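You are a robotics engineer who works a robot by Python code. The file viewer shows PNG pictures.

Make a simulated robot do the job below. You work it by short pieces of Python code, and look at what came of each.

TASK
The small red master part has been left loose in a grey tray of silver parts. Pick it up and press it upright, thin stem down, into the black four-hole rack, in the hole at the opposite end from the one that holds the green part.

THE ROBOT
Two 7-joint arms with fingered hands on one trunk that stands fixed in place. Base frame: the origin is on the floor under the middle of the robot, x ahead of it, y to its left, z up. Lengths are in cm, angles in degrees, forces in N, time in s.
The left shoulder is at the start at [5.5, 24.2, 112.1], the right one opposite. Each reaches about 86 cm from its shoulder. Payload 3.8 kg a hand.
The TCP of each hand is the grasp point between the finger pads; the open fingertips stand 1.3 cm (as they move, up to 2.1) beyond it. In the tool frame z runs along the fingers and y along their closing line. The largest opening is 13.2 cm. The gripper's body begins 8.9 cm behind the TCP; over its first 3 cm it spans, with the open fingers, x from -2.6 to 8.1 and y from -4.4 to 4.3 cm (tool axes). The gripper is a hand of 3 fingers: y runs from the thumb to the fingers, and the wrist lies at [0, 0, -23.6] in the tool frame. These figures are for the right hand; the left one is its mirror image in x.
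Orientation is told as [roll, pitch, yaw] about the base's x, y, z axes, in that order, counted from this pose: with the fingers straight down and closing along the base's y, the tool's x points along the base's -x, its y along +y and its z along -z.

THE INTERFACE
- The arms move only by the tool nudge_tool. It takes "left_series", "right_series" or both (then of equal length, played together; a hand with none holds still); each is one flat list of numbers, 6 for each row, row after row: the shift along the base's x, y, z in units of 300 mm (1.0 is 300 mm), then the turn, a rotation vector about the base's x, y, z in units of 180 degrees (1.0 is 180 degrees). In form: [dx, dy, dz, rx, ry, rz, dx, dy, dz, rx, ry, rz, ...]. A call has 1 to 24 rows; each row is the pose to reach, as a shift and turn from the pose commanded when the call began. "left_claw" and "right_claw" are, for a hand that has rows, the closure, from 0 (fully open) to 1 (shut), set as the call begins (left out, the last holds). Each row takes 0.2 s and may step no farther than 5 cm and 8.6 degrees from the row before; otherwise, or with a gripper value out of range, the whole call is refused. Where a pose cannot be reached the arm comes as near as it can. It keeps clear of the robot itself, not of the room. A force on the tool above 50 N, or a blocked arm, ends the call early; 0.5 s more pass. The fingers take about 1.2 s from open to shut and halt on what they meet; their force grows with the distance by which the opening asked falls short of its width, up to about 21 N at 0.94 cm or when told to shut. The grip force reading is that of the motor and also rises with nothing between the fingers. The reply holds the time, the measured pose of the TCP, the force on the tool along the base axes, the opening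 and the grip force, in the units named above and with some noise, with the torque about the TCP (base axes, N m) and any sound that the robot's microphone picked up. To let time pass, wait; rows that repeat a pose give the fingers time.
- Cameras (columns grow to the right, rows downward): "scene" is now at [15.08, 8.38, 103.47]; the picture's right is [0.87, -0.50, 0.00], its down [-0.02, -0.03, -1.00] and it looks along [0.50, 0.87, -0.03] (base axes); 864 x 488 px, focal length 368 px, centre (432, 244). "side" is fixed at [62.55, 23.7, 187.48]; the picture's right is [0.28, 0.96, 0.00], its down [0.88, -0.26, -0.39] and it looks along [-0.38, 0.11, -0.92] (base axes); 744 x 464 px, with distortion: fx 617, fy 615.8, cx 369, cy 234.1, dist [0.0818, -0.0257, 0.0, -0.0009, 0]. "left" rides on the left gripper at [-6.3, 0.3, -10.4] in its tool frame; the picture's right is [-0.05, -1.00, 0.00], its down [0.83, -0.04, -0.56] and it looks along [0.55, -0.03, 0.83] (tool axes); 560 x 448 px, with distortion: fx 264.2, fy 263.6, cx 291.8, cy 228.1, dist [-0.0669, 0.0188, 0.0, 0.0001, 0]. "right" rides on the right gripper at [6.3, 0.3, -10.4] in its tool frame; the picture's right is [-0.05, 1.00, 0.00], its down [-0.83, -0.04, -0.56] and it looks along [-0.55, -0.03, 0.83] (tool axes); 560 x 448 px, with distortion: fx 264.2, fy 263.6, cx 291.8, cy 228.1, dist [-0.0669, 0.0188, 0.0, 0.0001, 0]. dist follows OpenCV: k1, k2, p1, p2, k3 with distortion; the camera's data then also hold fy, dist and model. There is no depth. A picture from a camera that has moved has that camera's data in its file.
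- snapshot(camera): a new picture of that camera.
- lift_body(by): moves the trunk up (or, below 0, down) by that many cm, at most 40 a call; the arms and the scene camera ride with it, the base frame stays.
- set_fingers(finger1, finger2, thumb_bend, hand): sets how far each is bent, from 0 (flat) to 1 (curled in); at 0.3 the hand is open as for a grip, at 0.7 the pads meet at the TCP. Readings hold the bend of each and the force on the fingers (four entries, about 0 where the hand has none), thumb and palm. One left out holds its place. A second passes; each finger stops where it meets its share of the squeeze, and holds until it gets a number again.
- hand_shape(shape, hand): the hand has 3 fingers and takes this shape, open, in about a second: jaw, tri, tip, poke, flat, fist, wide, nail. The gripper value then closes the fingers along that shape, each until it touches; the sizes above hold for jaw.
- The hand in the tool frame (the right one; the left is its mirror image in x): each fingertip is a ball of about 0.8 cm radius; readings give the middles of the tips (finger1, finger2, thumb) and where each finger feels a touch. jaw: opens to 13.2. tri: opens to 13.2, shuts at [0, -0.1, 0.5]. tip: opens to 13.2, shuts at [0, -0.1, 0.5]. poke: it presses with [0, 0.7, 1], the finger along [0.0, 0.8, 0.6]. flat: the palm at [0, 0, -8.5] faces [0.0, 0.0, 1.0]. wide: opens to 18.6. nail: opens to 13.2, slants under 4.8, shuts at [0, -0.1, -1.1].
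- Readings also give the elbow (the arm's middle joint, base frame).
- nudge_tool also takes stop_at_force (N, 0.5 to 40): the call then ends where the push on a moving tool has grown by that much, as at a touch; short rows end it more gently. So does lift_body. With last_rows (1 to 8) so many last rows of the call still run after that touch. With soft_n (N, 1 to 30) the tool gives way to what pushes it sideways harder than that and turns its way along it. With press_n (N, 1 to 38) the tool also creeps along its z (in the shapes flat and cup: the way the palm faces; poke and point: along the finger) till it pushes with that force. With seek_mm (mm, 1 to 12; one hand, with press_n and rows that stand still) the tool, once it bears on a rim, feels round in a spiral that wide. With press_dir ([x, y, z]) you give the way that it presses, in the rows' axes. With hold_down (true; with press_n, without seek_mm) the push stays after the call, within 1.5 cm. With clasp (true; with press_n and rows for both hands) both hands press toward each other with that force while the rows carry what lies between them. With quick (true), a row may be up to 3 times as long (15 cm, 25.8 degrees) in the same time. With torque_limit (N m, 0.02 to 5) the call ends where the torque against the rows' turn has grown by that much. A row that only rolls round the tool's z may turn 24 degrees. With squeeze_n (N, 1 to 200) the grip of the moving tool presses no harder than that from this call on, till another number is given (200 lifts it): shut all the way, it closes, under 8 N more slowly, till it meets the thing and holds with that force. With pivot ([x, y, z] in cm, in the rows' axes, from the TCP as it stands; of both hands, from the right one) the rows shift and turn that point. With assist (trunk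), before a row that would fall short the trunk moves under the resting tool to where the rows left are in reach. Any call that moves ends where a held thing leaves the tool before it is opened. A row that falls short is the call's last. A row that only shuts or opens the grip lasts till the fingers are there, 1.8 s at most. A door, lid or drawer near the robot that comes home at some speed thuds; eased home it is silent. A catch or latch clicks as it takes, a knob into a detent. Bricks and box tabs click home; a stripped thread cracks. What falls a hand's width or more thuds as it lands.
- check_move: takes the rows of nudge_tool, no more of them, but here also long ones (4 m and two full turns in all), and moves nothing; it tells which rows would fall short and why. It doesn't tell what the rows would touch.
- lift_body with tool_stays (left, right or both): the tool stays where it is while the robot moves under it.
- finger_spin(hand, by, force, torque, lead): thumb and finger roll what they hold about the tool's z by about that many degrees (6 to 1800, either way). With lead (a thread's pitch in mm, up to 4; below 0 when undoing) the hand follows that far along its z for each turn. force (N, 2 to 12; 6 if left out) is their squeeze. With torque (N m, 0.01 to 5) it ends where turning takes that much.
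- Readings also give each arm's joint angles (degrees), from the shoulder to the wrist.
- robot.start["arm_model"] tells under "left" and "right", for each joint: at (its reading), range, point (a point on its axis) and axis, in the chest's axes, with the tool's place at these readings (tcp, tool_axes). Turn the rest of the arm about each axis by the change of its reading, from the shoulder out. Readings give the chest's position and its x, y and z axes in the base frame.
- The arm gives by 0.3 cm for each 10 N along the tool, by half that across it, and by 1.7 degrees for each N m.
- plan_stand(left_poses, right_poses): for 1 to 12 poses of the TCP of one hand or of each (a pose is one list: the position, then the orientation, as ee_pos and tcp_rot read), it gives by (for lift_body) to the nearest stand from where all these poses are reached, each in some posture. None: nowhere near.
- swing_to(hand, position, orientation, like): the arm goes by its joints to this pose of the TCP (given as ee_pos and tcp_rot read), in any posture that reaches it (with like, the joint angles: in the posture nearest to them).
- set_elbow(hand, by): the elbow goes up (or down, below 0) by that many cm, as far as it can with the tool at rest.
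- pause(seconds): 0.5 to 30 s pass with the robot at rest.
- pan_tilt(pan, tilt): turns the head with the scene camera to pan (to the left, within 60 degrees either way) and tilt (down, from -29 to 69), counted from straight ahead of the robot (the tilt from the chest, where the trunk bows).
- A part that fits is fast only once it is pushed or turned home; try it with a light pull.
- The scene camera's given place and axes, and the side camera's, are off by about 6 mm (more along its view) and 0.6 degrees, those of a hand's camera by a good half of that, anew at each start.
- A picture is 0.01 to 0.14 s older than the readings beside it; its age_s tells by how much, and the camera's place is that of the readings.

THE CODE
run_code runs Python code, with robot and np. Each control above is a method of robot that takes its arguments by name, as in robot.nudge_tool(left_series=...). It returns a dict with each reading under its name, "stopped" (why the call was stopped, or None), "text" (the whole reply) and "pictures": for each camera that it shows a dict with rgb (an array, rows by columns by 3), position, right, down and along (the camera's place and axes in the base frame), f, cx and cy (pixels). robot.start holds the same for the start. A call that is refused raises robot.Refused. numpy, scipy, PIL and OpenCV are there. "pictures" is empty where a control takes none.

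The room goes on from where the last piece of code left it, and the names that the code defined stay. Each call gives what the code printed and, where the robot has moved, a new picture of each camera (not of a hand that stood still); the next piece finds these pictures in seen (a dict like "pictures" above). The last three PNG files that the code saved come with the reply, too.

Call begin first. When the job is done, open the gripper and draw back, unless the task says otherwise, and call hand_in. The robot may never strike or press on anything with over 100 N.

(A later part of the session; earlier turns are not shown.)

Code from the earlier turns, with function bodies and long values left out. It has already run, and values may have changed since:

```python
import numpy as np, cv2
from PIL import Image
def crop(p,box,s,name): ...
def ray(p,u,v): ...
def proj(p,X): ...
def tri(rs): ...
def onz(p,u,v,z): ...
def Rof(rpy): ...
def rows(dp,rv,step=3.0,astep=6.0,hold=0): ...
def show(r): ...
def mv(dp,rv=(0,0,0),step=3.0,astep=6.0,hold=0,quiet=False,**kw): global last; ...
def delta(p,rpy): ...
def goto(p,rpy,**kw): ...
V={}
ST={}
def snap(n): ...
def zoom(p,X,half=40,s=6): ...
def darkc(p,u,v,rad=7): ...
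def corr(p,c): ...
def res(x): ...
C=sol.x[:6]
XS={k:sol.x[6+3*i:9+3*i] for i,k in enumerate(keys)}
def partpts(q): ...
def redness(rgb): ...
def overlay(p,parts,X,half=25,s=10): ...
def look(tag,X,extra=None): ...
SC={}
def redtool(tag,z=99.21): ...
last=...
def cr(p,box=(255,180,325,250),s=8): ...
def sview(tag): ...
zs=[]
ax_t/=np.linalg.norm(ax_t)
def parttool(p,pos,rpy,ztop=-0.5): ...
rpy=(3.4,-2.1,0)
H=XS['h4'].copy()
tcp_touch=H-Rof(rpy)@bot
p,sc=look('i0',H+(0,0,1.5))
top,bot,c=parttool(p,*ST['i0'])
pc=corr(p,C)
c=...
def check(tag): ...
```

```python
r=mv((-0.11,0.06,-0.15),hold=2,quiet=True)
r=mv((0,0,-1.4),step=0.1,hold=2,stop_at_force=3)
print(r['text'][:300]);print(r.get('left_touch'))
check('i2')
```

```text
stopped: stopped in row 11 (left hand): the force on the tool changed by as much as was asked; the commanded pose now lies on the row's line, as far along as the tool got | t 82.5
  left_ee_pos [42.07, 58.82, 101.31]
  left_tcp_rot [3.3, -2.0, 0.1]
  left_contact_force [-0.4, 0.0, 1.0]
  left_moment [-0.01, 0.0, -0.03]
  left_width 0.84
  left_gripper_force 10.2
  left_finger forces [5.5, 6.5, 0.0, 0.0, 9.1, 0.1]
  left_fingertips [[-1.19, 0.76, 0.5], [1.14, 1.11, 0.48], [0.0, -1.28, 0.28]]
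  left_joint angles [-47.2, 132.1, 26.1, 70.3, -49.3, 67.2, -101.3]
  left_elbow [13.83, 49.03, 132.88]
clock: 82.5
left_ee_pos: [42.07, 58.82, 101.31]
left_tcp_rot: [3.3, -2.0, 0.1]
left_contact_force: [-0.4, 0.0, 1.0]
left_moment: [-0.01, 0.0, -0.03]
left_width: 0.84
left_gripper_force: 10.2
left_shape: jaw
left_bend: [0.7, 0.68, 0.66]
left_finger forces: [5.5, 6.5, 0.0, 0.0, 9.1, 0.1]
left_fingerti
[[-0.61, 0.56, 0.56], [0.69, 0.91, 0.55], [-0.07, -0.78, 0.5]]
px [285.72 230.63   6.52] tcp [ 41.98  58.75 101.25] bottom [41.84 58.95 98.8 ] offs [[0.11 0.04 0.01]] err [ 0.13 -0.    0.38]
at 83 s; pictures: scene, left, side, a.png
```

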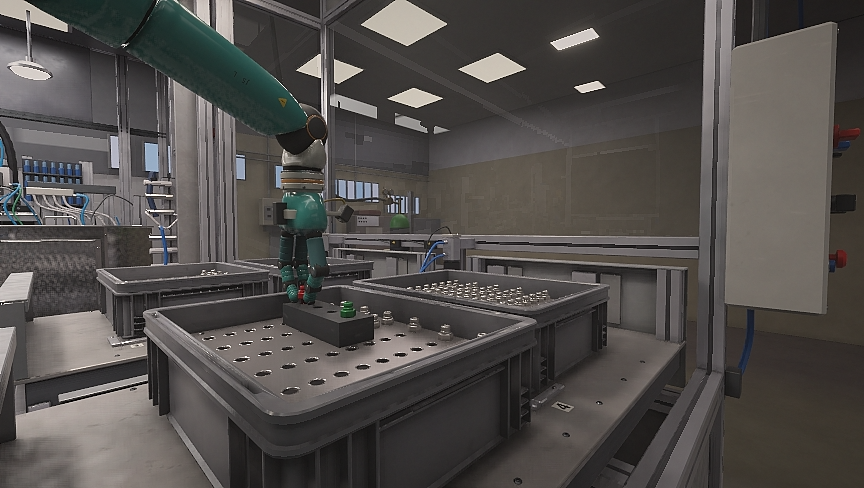

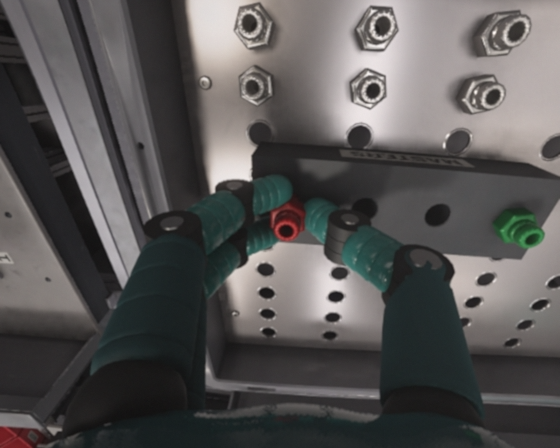

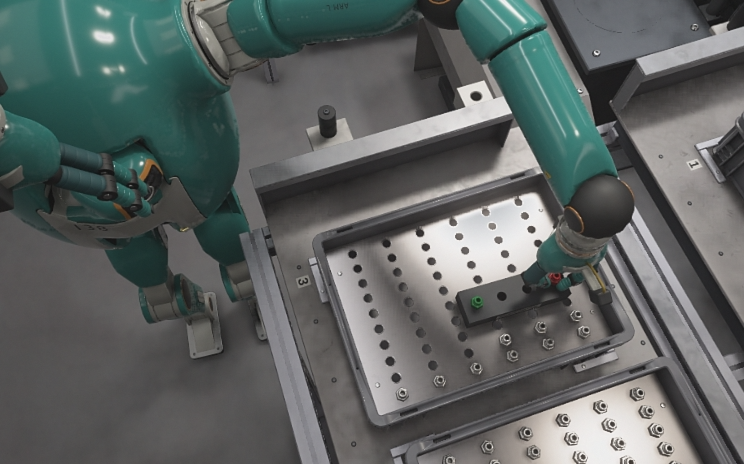

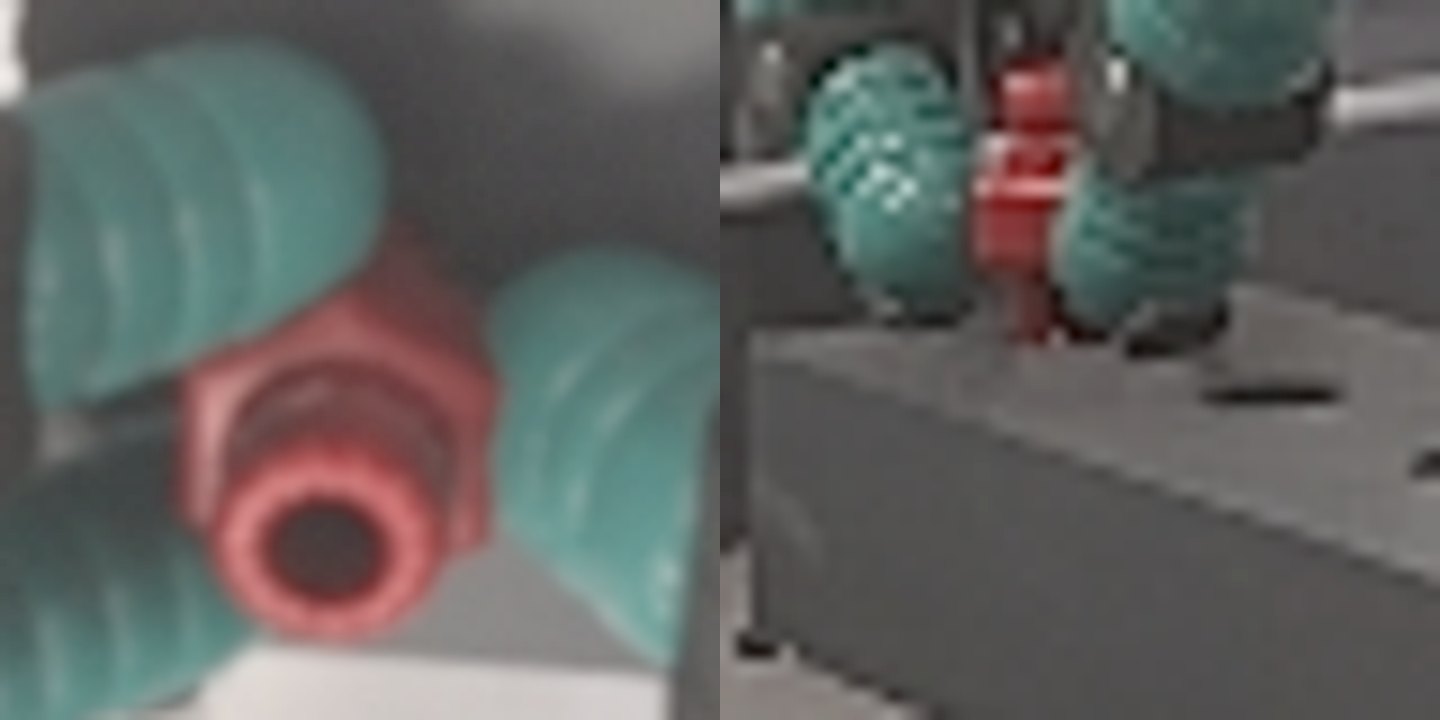

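```python
r=mv((0,0,0.05),hold=5,left_claw=0.88)
print([l for l in r['text'].split('\n') if 'sound' in l or 'touch' in l or 'heard' in l])
p,sc=look('i3',H+(0,0,1.0))
def view2(p,sc,X=None):
    X=H+(0,0,1.0) if X is None else X
    a=np.clip(255*(zoom(corr(p,C),X,40,9)[0]/255.)**0.6,0,255).astype(np.uint8)
    z=zoom(sc,H+(0,0,1.0),24,15)[0];z=np.clip(255*(z/255.)**0.7,0,255).astype(np.uint8)
    Image.fromarray(np.hstack([a,z])).save('a.png')
view2(p,sc)
```

```text
stopped: None | t 84.5
  left_ee_pos [42.06, 58.84, 101.36]
  left_tcp_rot [3.3, -2.0, 0.1]
  left_contact_force [-0.7, 0.1, 1.7]
  left_moment [0.0, 0.04, -0.03]
  left_width 1.43
  left_gripper_force 0.0
  left_finger forces [0.0, 0.0, 0.1, 0.0, 1.5, 0.0]
  left_fingertips [[-1.15, 1.19, 0.53], [1.23, 1.5, 0.49], [-0.01, -1.69, 0.33]]
  left_joint angles [-47.2, 132.1, 26.1, 70.3, -49.3, 67.3, -101.3]
  left_elbow [13.83, 49.03, 132.88]
['left_touch: [-, -, [0.45, -1.93, 1.39]]']
at 85 s; pictures: scene, left, side, a.png
```

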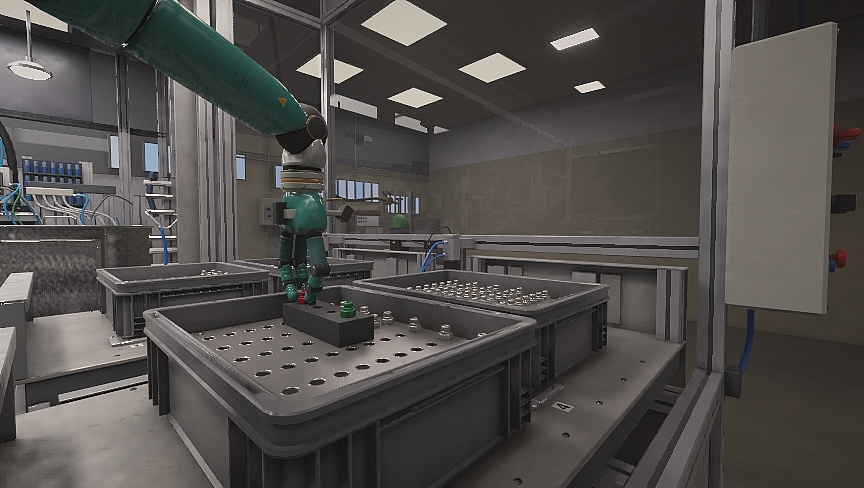

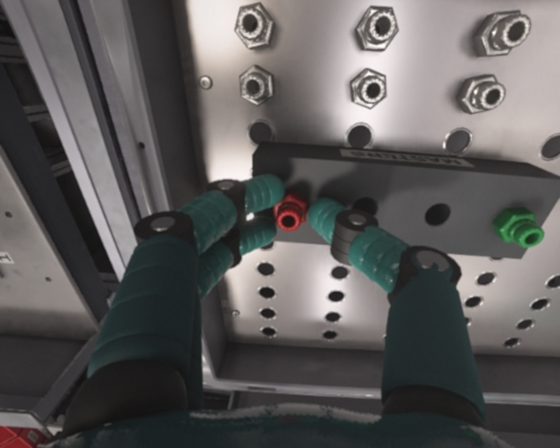

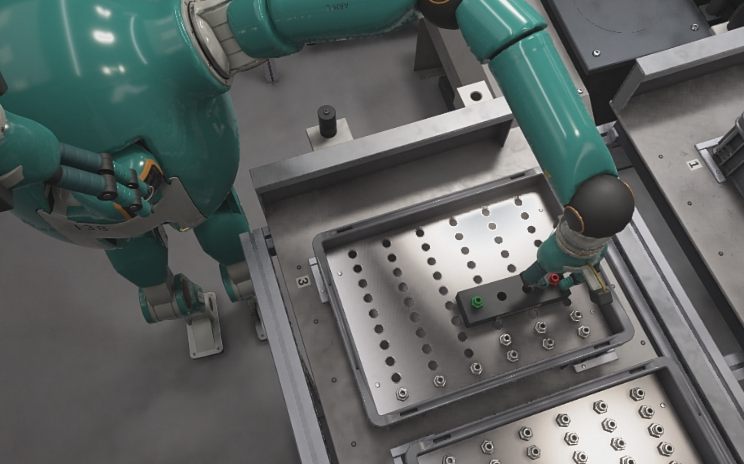

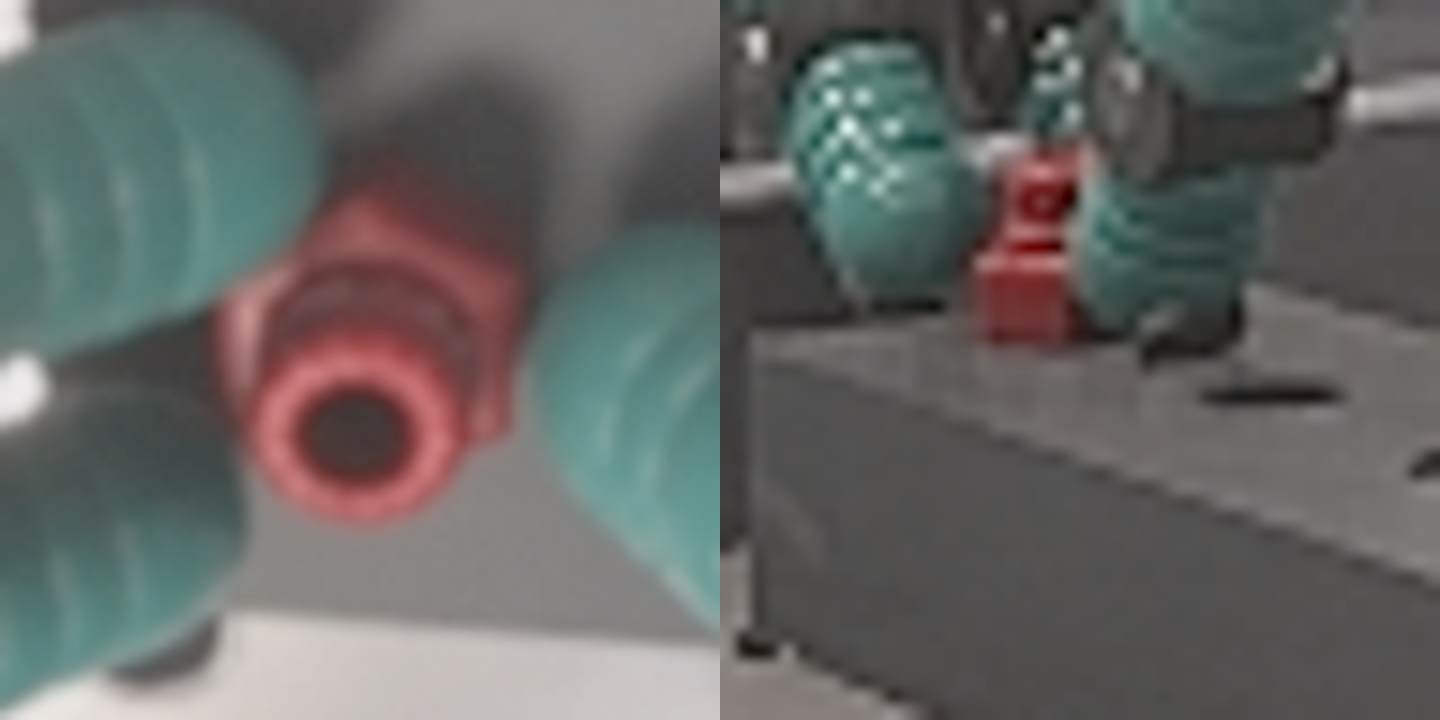

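```python
r=mv((0,0,0.3),hold=1,quiet=True)
r=mv((0,0,0),hold=3,left_claw=0.78,quiet=True)
r=mv((0,0,4.5),step=0.7,hold=1,quiet=True)
r=mv((0,0,0),(-3.4,2.1,0),hold=2)
p,sc=look('j0',H+(0,0,1.0))
a=zoom(corr(p,C),H+(0,0,1),40,9)[0]
z=zoom(sc,H+(0,-6,1.0),40,9)[0];z=np.clip(255*(z/255.)**0.7,0,255).astype(np.uint8)
Image.fromarray(np.hstack([a,z])).save('a.png')
```

```text
stopped: None | t 89.2
  left_ee_pos [41.96, 58.77, 105.97]
  left_tcp_rot [-0.1, 0.0, 0.2]
  left_contact_force [-0.8, -0.2, -0.4]
  left_moment [0.02, -0.02, -0.04]
  left_width 2.89
  left_gripper_force 0.0
  left_finger forces [0.0, 0.0, 0.1, 0.1, 0.1, 0.1]
  left_fingertips [[-1.24, 2.2, 0.59], [1.26, 2.39, 0.5], [0.07, -2.4, 0.38]]
  left_joint angles [-46.2, 134.0, 27.6, 61.2, -44.3, 78.3, -106.6]
  left_elbow [14.33, 48.54, 133.51]
at 89 s; pictures: scene, left, side, a.png
```

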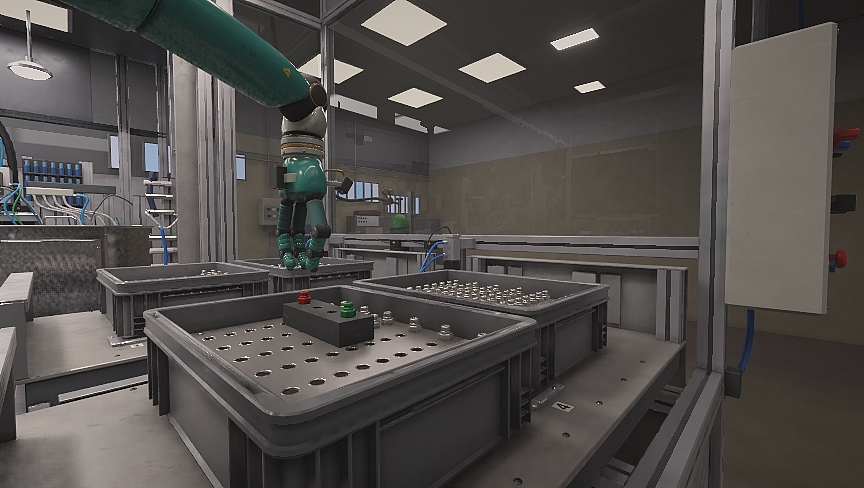

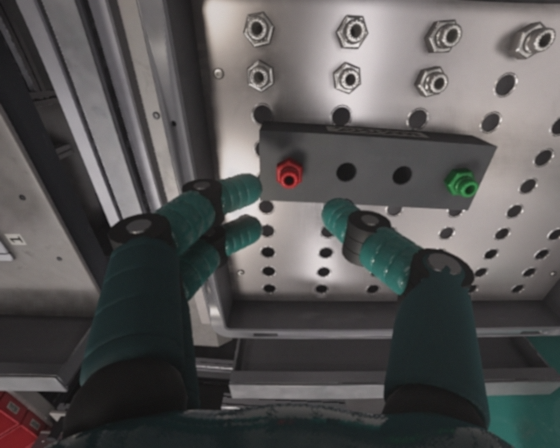

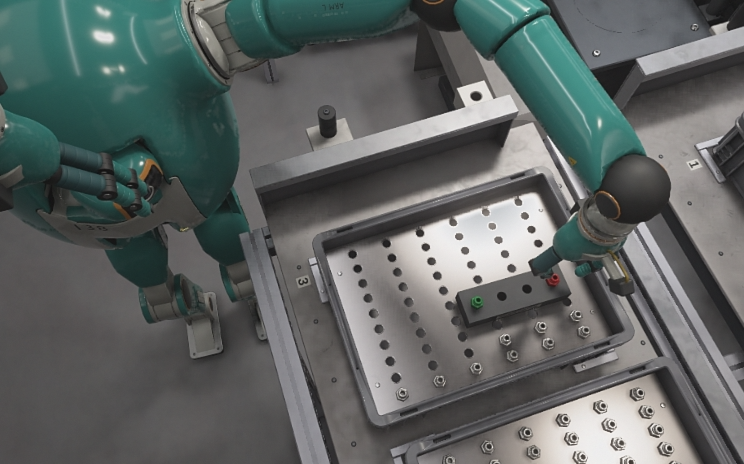

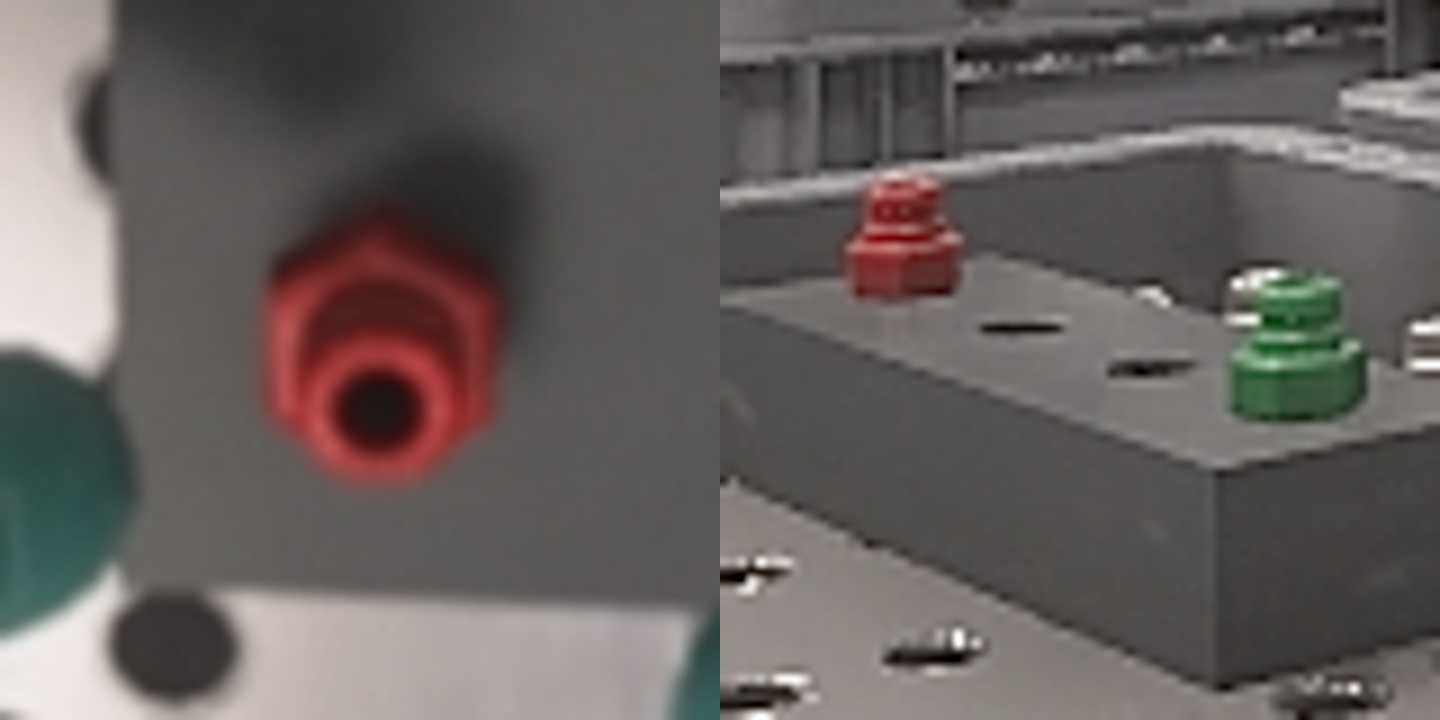

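```python
r=mv((0,0,0),hold=5,left_claw=0.98,quiet=True);print(r['left_fingertips'],r['left_width'])
ty=r['left_fingertips'][2][1]
r=goto((41.9,58.91-(ty-0.15),103.3),(0,0,0),step=0.7,hold=2,stop_at_force=3,quiet=True);print(r['stopped'],r['left_ee_pos'])
r=mv((0,0,-1.2),step=0.1,hold=1,stop_at_force=2);print(r.get('left_touch'))
p,sc=look('k0',H+(0,0,1.0));view2(p,sc,H+(0,0,1.8))
```

```text
[[-1.15, 0.84, 0.47], [1.22, 0.92, 0.53], [0.02, -0.95, 0.42]] 0.26
None [41.97, 59.96, 103.43]
stopped: stopped in row 7 (left hand): the force on the tool changed by as much as was asked; the commanded pose now lies on the row's line, as far along as the tool got | t 95.0
  left_ee_pos [41.97, 60.03, 102.96]
  left_tcp_rot [-0.1, 0.0, 0.2]
  left_contact_force [0.4, 0.1, 1.1]
  left_moment [0.02, 0.0, -0.01]
  left_width 0.2
  left_gripper_force 0.1
  left_finger forces [0.1, 0.0, 0.1, 0.0, 1.2, 0.0]
  left_fingertips [[-1.22, 0.91, 0.72], [1.22, 0.92, 0.53], [0.02, -0.95, 0.42]]
  left_joint angles [-51.9, 134.4, 28.0, 59.9, -42.2, 74.4, -109.1]
  left_elbow [15.01, 48.27, 132.7]
[None, None, [-0.11, -1.28, 1.46]]
at 95 s; pictures: scene, left, side, a.png
```

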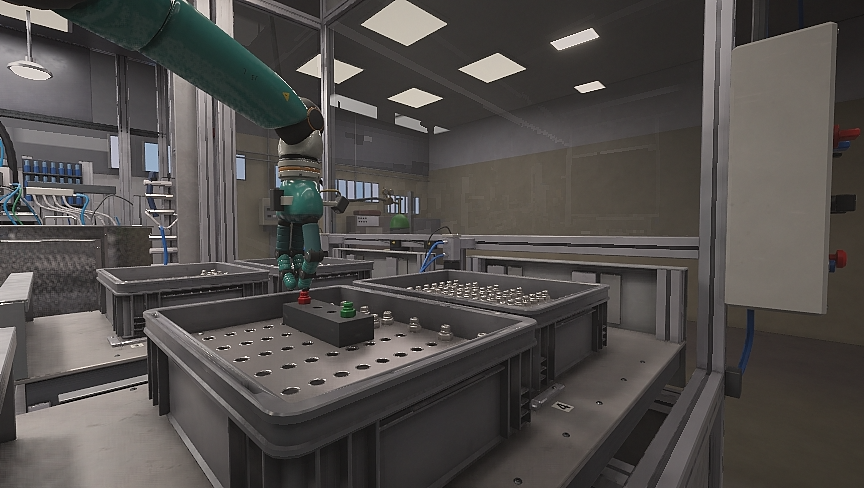

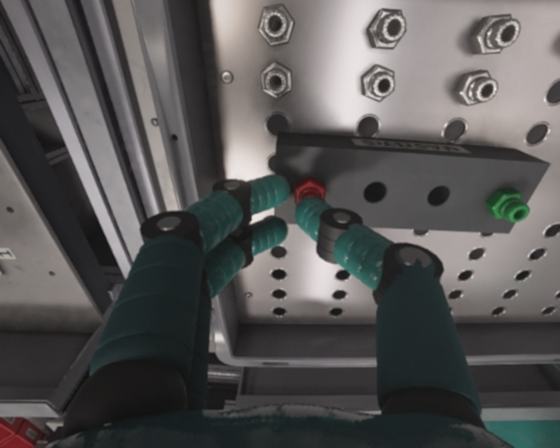

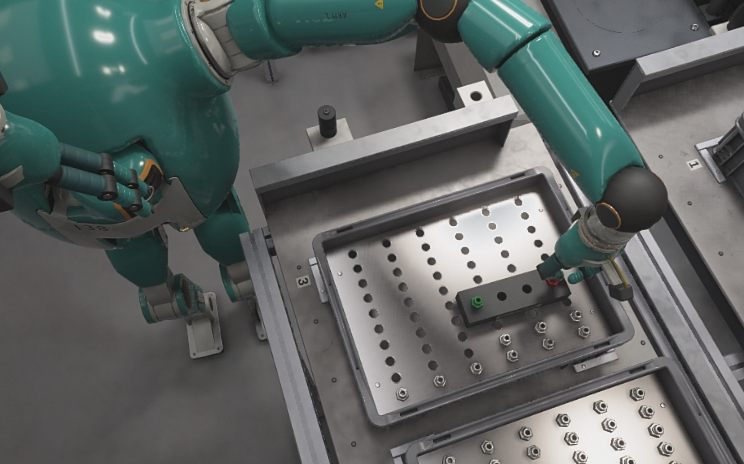

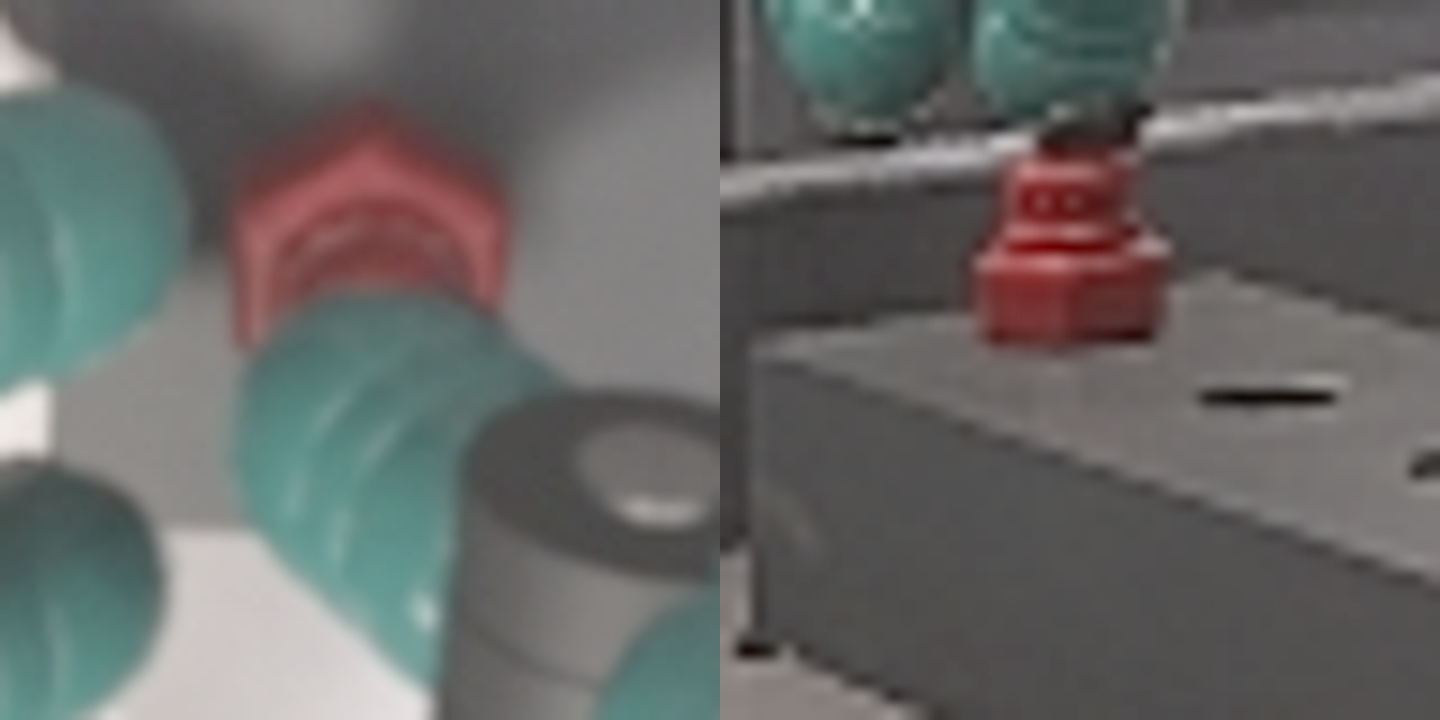

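```python
r=mv((0,0,-1.0),step=0.06,hold=1,stop_at_force=14)
print([l for l in r['text'].split('\n') if not l.startswith('right')])
last=robot.pause(seconds=0.6);print(last['left_mean force'],last['left_ee_pos'])
p,sc=look('k1',H+(0,0,1.0));view2(p,sc,H+(0,0,1.8))
```

```text
stopped: stopped in row 14 (left hand): the force on the tool changed by as much as was asked; the commanded pose now lies on the row's line, as far along as the tool got | t 98.4
  left_ee_pos [42.02, 60.09, 103.12]
  left_tcp_rot [-0.4, -0.1, 0.3]
  left_contact_force [-0.1, 1.5, 6.1]
  left_moment [-0.01, 0.0, 0.02]
  left_width 0.16
  left_gripper_force 0.1
  left_finger forces [0.0, 0.1, 0.1, 0.0, 5.5, 0.1]
  left_fingertips [[-1.22, 0.91, 0.72], [1.22, 0.92, 0.53], [-0.02, -1.23, 0.47]]
  left_joint angles [-51.9, 134.3, 28.1, 59.7, -41.9, 74.3, -109.4]
  left_elbow [15.09, 48.61, 132.46]
['clock: 98.4', 'left_ee_pos: [42.02, 60.09, 103.12]', 'left_tcp_rot: [-0.4, -0.1, 0.3]', 'left_contact_force: [-0.1, 1.5, 6.1]', 'left_moment: [-0.01, 0.0, 0.02]', 'left_width: 0.16', 'left_gripper_force: 0.1', 'left_shape: jaw', 'left_bend: [0.69, 0.69, 0.69]', 'left_finger forces: [0.0, 0.1, 0.1, 0.0, 5.5, 0.1]', 'left_fingertips: [[-1.22, 0.91, 0.72], [1.22, 0.92, 0.53], [-0.02, -1.23, 0.47]]', 'left_touch: [-, -, [0.13, -1.46, 1.58]]', 'left_joint angles: [-51.9, 134.3, 28.1, 59.7, -41.9, 74.3, -109.4]', 'left_elbow: [15.09, 48.61, 132.46]', "left joints allow a turn about the tool's z of: [60.0, -290.0]", 'trunk travel left (down, up): [-47.9, 0.2]', 'chest position: [-1.67, -0.03, 118.27]', 'chest axes: [[0.9911, 0.0, -0.1332], [0.0, 1.0, 0.0004], [0.1332, -0.0004, 0.9911]]', 'head pan, tilt: [45.8, 1.9]', "stopped in row 14 (left hand): the force on the tool changed by as much as was asked; the commanded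 pose now lies on the row's line, as far along as the tool got"]
[-0.19, 1.03, 5.79] [42.02, 60.07, 103.1]
at 99 s; pictures: scene, side, a.png
```

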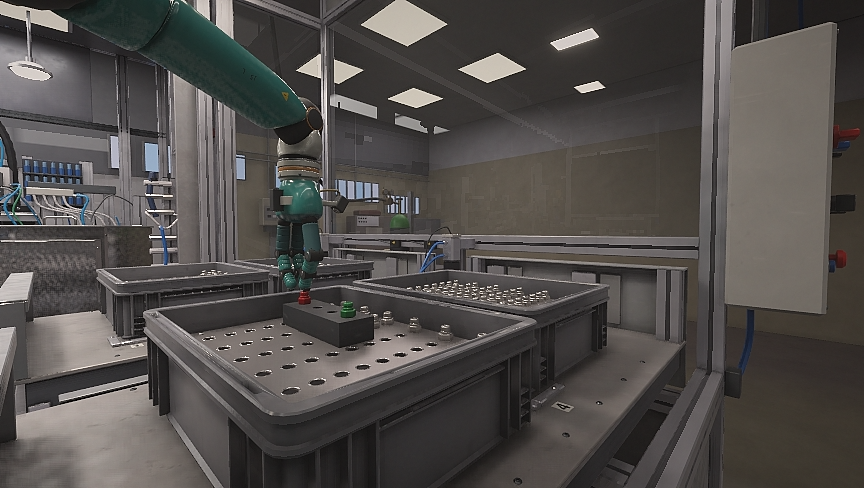

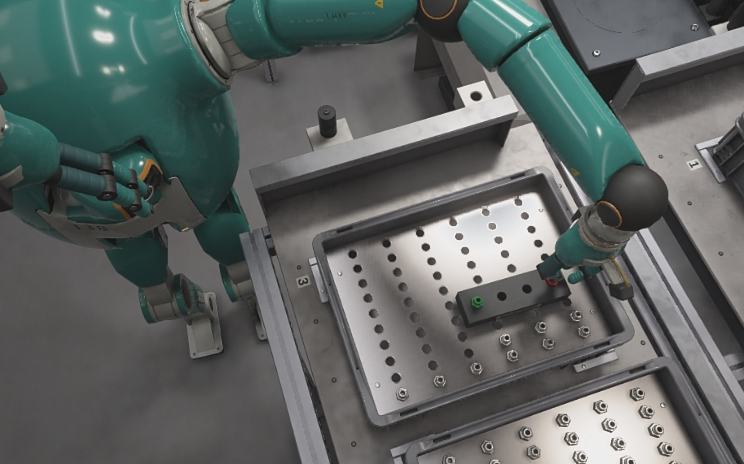

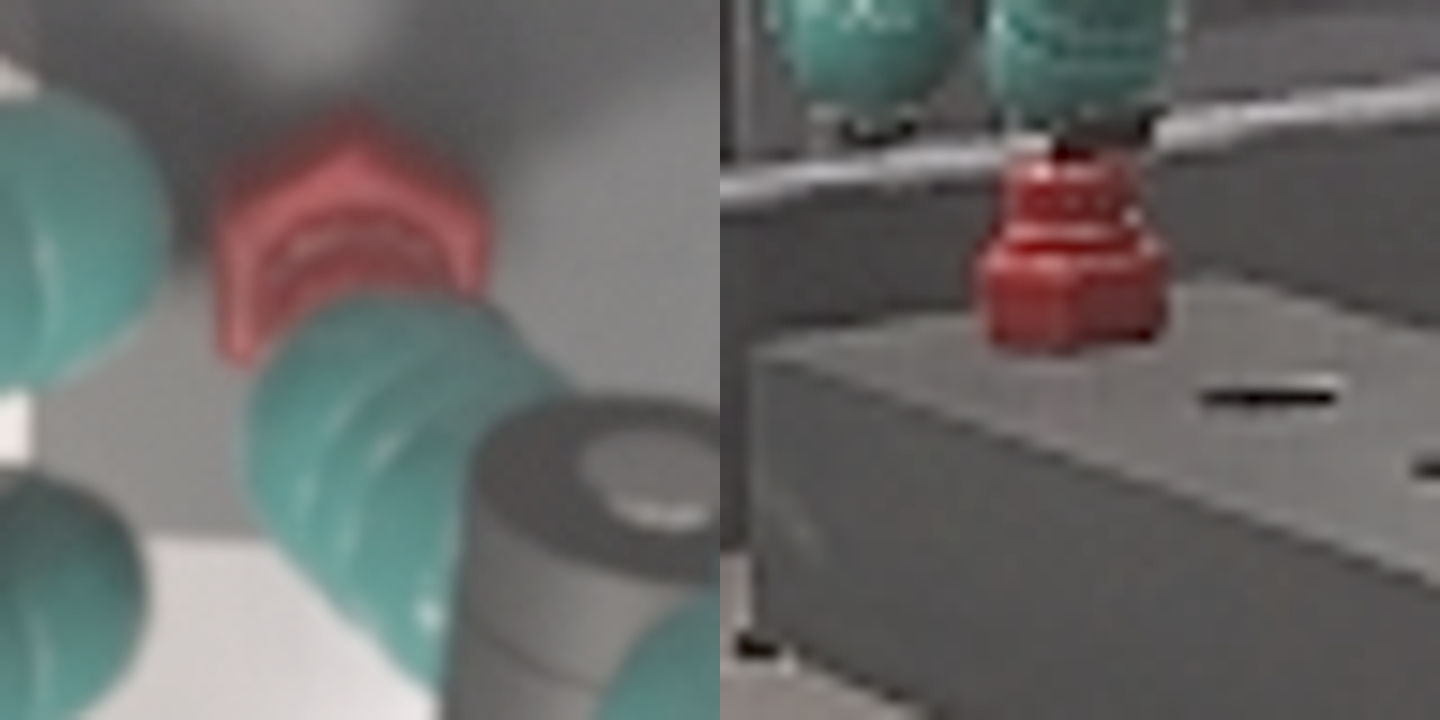

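```python
r=mv((0,0,4.5),step=0.6,hold=1,quiet=True)
r=mv((0,0,0),hold=4,left_claw=0.0,squeeze_n=200,quiet=True)
tags=[]
for i,(pp,rr_) in enumerate([((42,54,108),(0,0,0)),((47,52,108),(0,0,0)),((42,58,108),(0,0,70)),((42,50,108),(0,0,70))]):
    r=goto(pp,rr_,hold=2,quiet=True);print(r['stopped'],r['left_ee_pos']);snap(f'f{i}');tags.append(f'f{i}')
G={}
for k,X in dict(red=H+(0,0,1.83),green=XS['green'],h2=XS['h2'],h3=XS['h3']).items():
    rs=[]
    for t in tags:
        pc=corr(V[t],C);u,v=proj(pc,X)[0];c=darkc(V[t],u,v,5 if k in('red','green') else 11)
        if c and np.hypot(c[0]-u,c[1]-v)<6: rs.append(ray(pc,c[0],c[1]))
    G[k],e=tri(rs);print(k,G[k],np.array(e))
Image.fromarray(np.vstack([np.hstack([V[n]['rgb'] for n in tags[:2]]),np.hstack([V[n]['rgb'] for n in tags[2:]])])).save('b.png')
```

```text
None [41.95, 53.99, 107.99]
None [47.07, 51.83, 108.02]
None [41.93, 58.24, 108.0]
None [41.95, 50.05, 107.87]
red [ 41.83  58.84 100.98] [0.05 0.02 0.02 0.04]
green [ 41.95  46.89 101.04] [0.05 0.02 0.05 0.02]
h2 [41.93 50.89 99.17] [0.04 0.02 0.03 0.01]
h3 [41.89 54.89 99.14] [0.05 0.02 0.01 0.03]
at 110 s; pictures: scene, left, side, b.png
```

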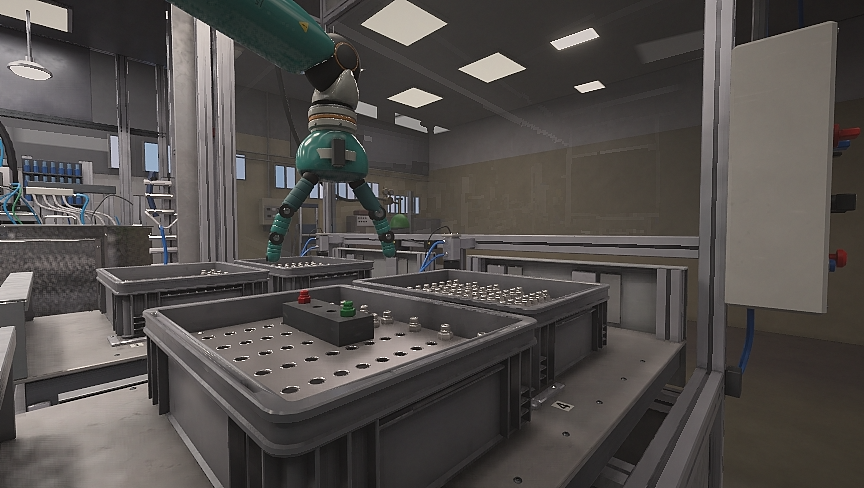

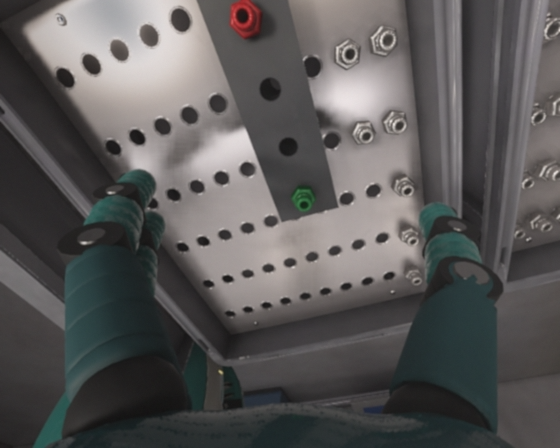

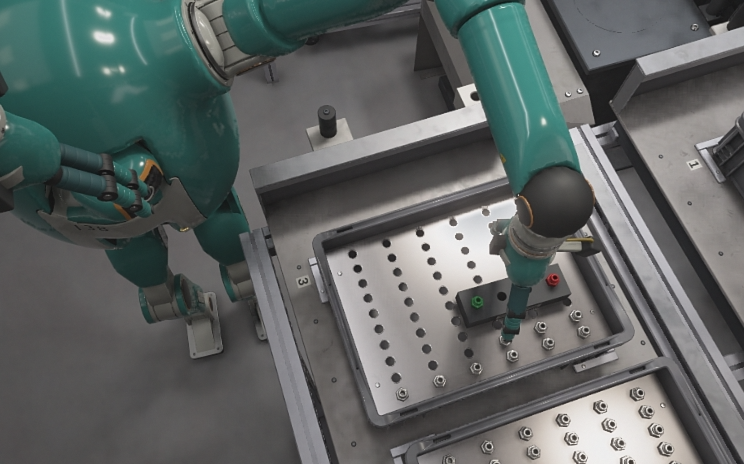

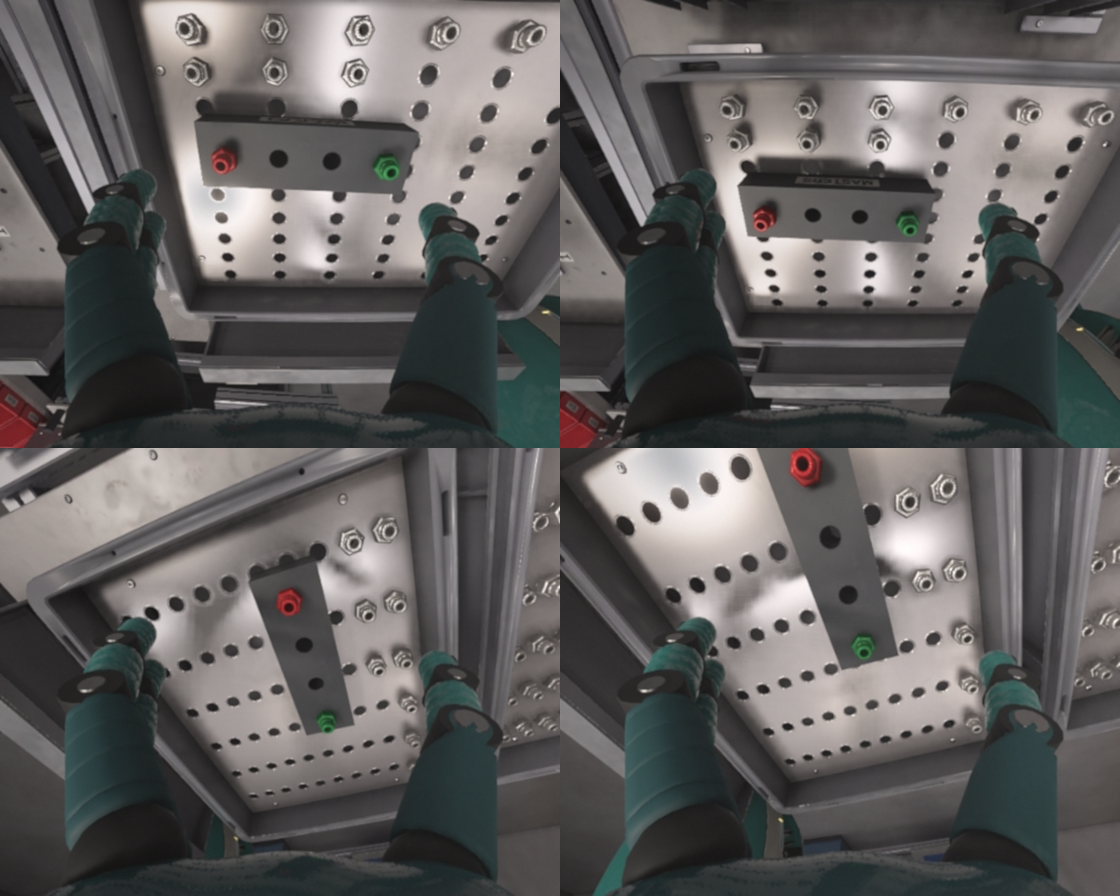

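```python
r=goto((38,44,118),(0,0,20),quiet=True)
r=goto((28,32,124),(0,0,0),hold=2)
sd=robot.snapshot(camera='side')['pictures']['side'];sc=robot.snapshot(camera='scene')['pictures']['scene']
a=np.array(Image.fromarray(sd['rgb']).crop((400,240,620,400)).resize((880,640),Image.BICUBIC))
z=zoom(sc,H+(0,-6,1.0),40,8)[0]
Image.fromarray(np.hstack([a,z])).save('a.png')
```

```text
stopped: None | t 114.1
  left_ee_pos [28.12, 31.97, 123.87]
  left_tcp_rot [0.1, 0.2, -0.1]
  left_contact_force [0.6, -0.1, 0.0]
  left_moment [-0.01, 0.0, 0.0]
  left_width 13.1
  left_gripper_force 0.1
  left_finger forces [0.1, 0.0, 0.0, 0.0, 0.0, 0.0]
  left_fingertips [[-1.23, 7.35, 0.54], [1.26, 7.35, 0.52], [0.0, -7.47, 0.36]]
  left_joint angles [2.1, 127.8, 39.0, 108.1, -43.1, 102.7, -50.7]
  left_elbow [4.93, 48.8, 138.9]
at 114 s; pictures: scene, left, side, a.png
```

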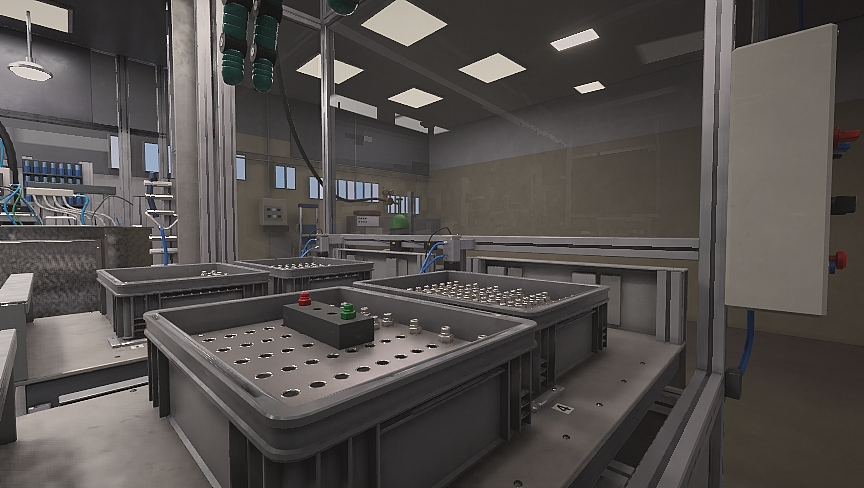

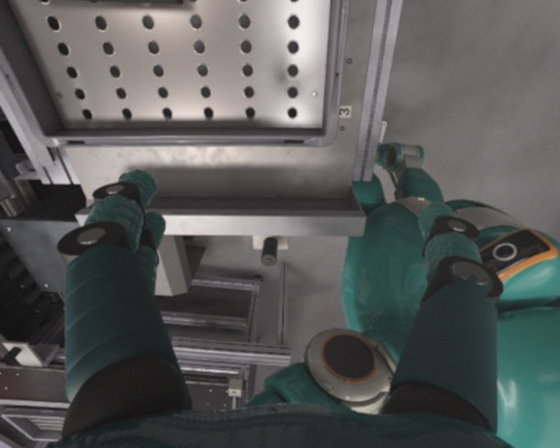

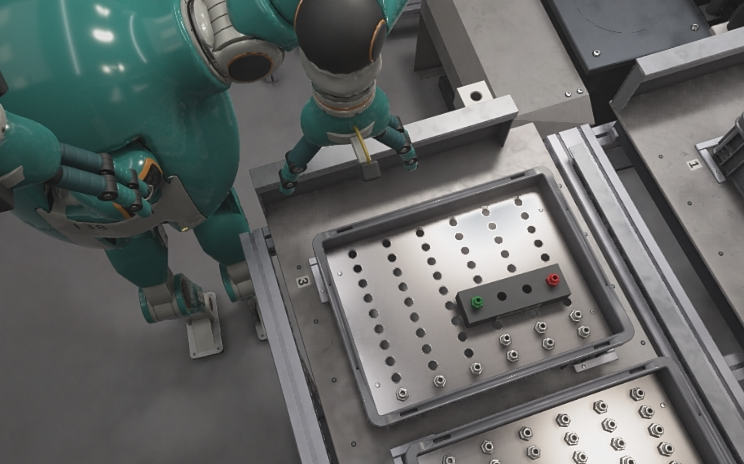

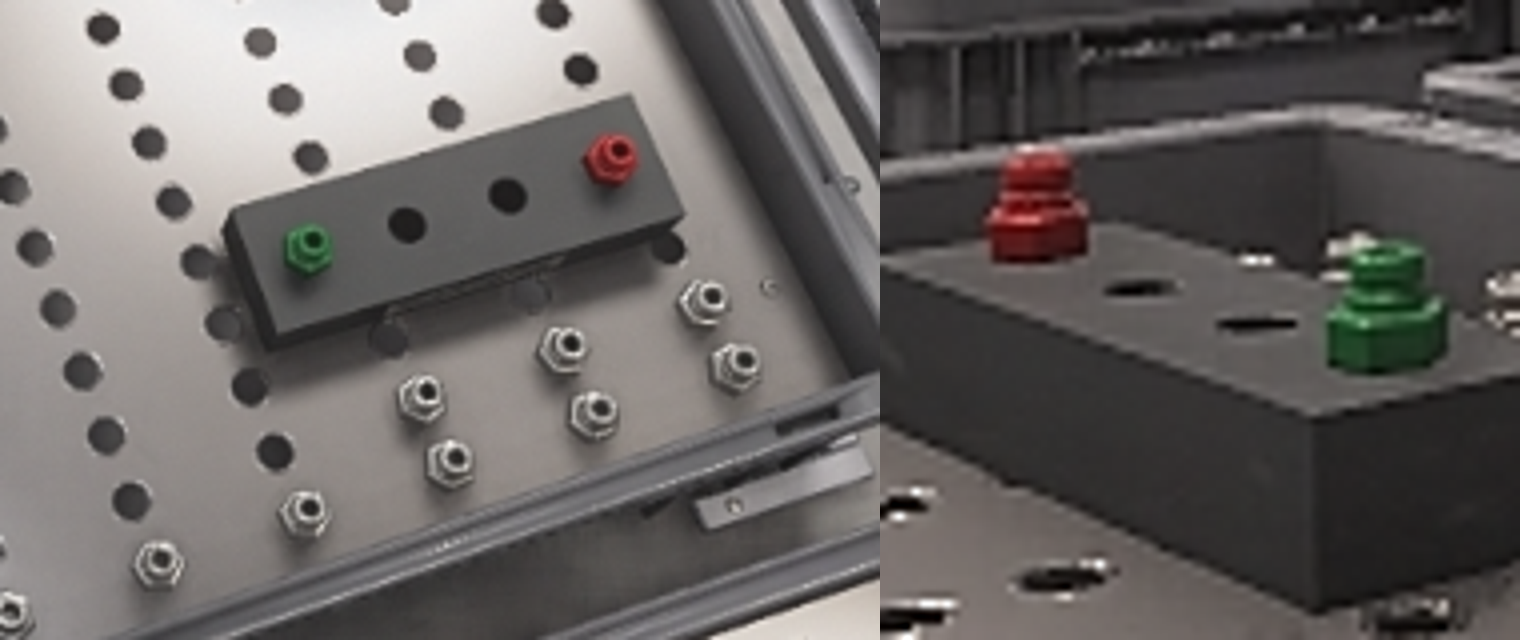

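Request:
hand_in()

```text
Handed in.
```

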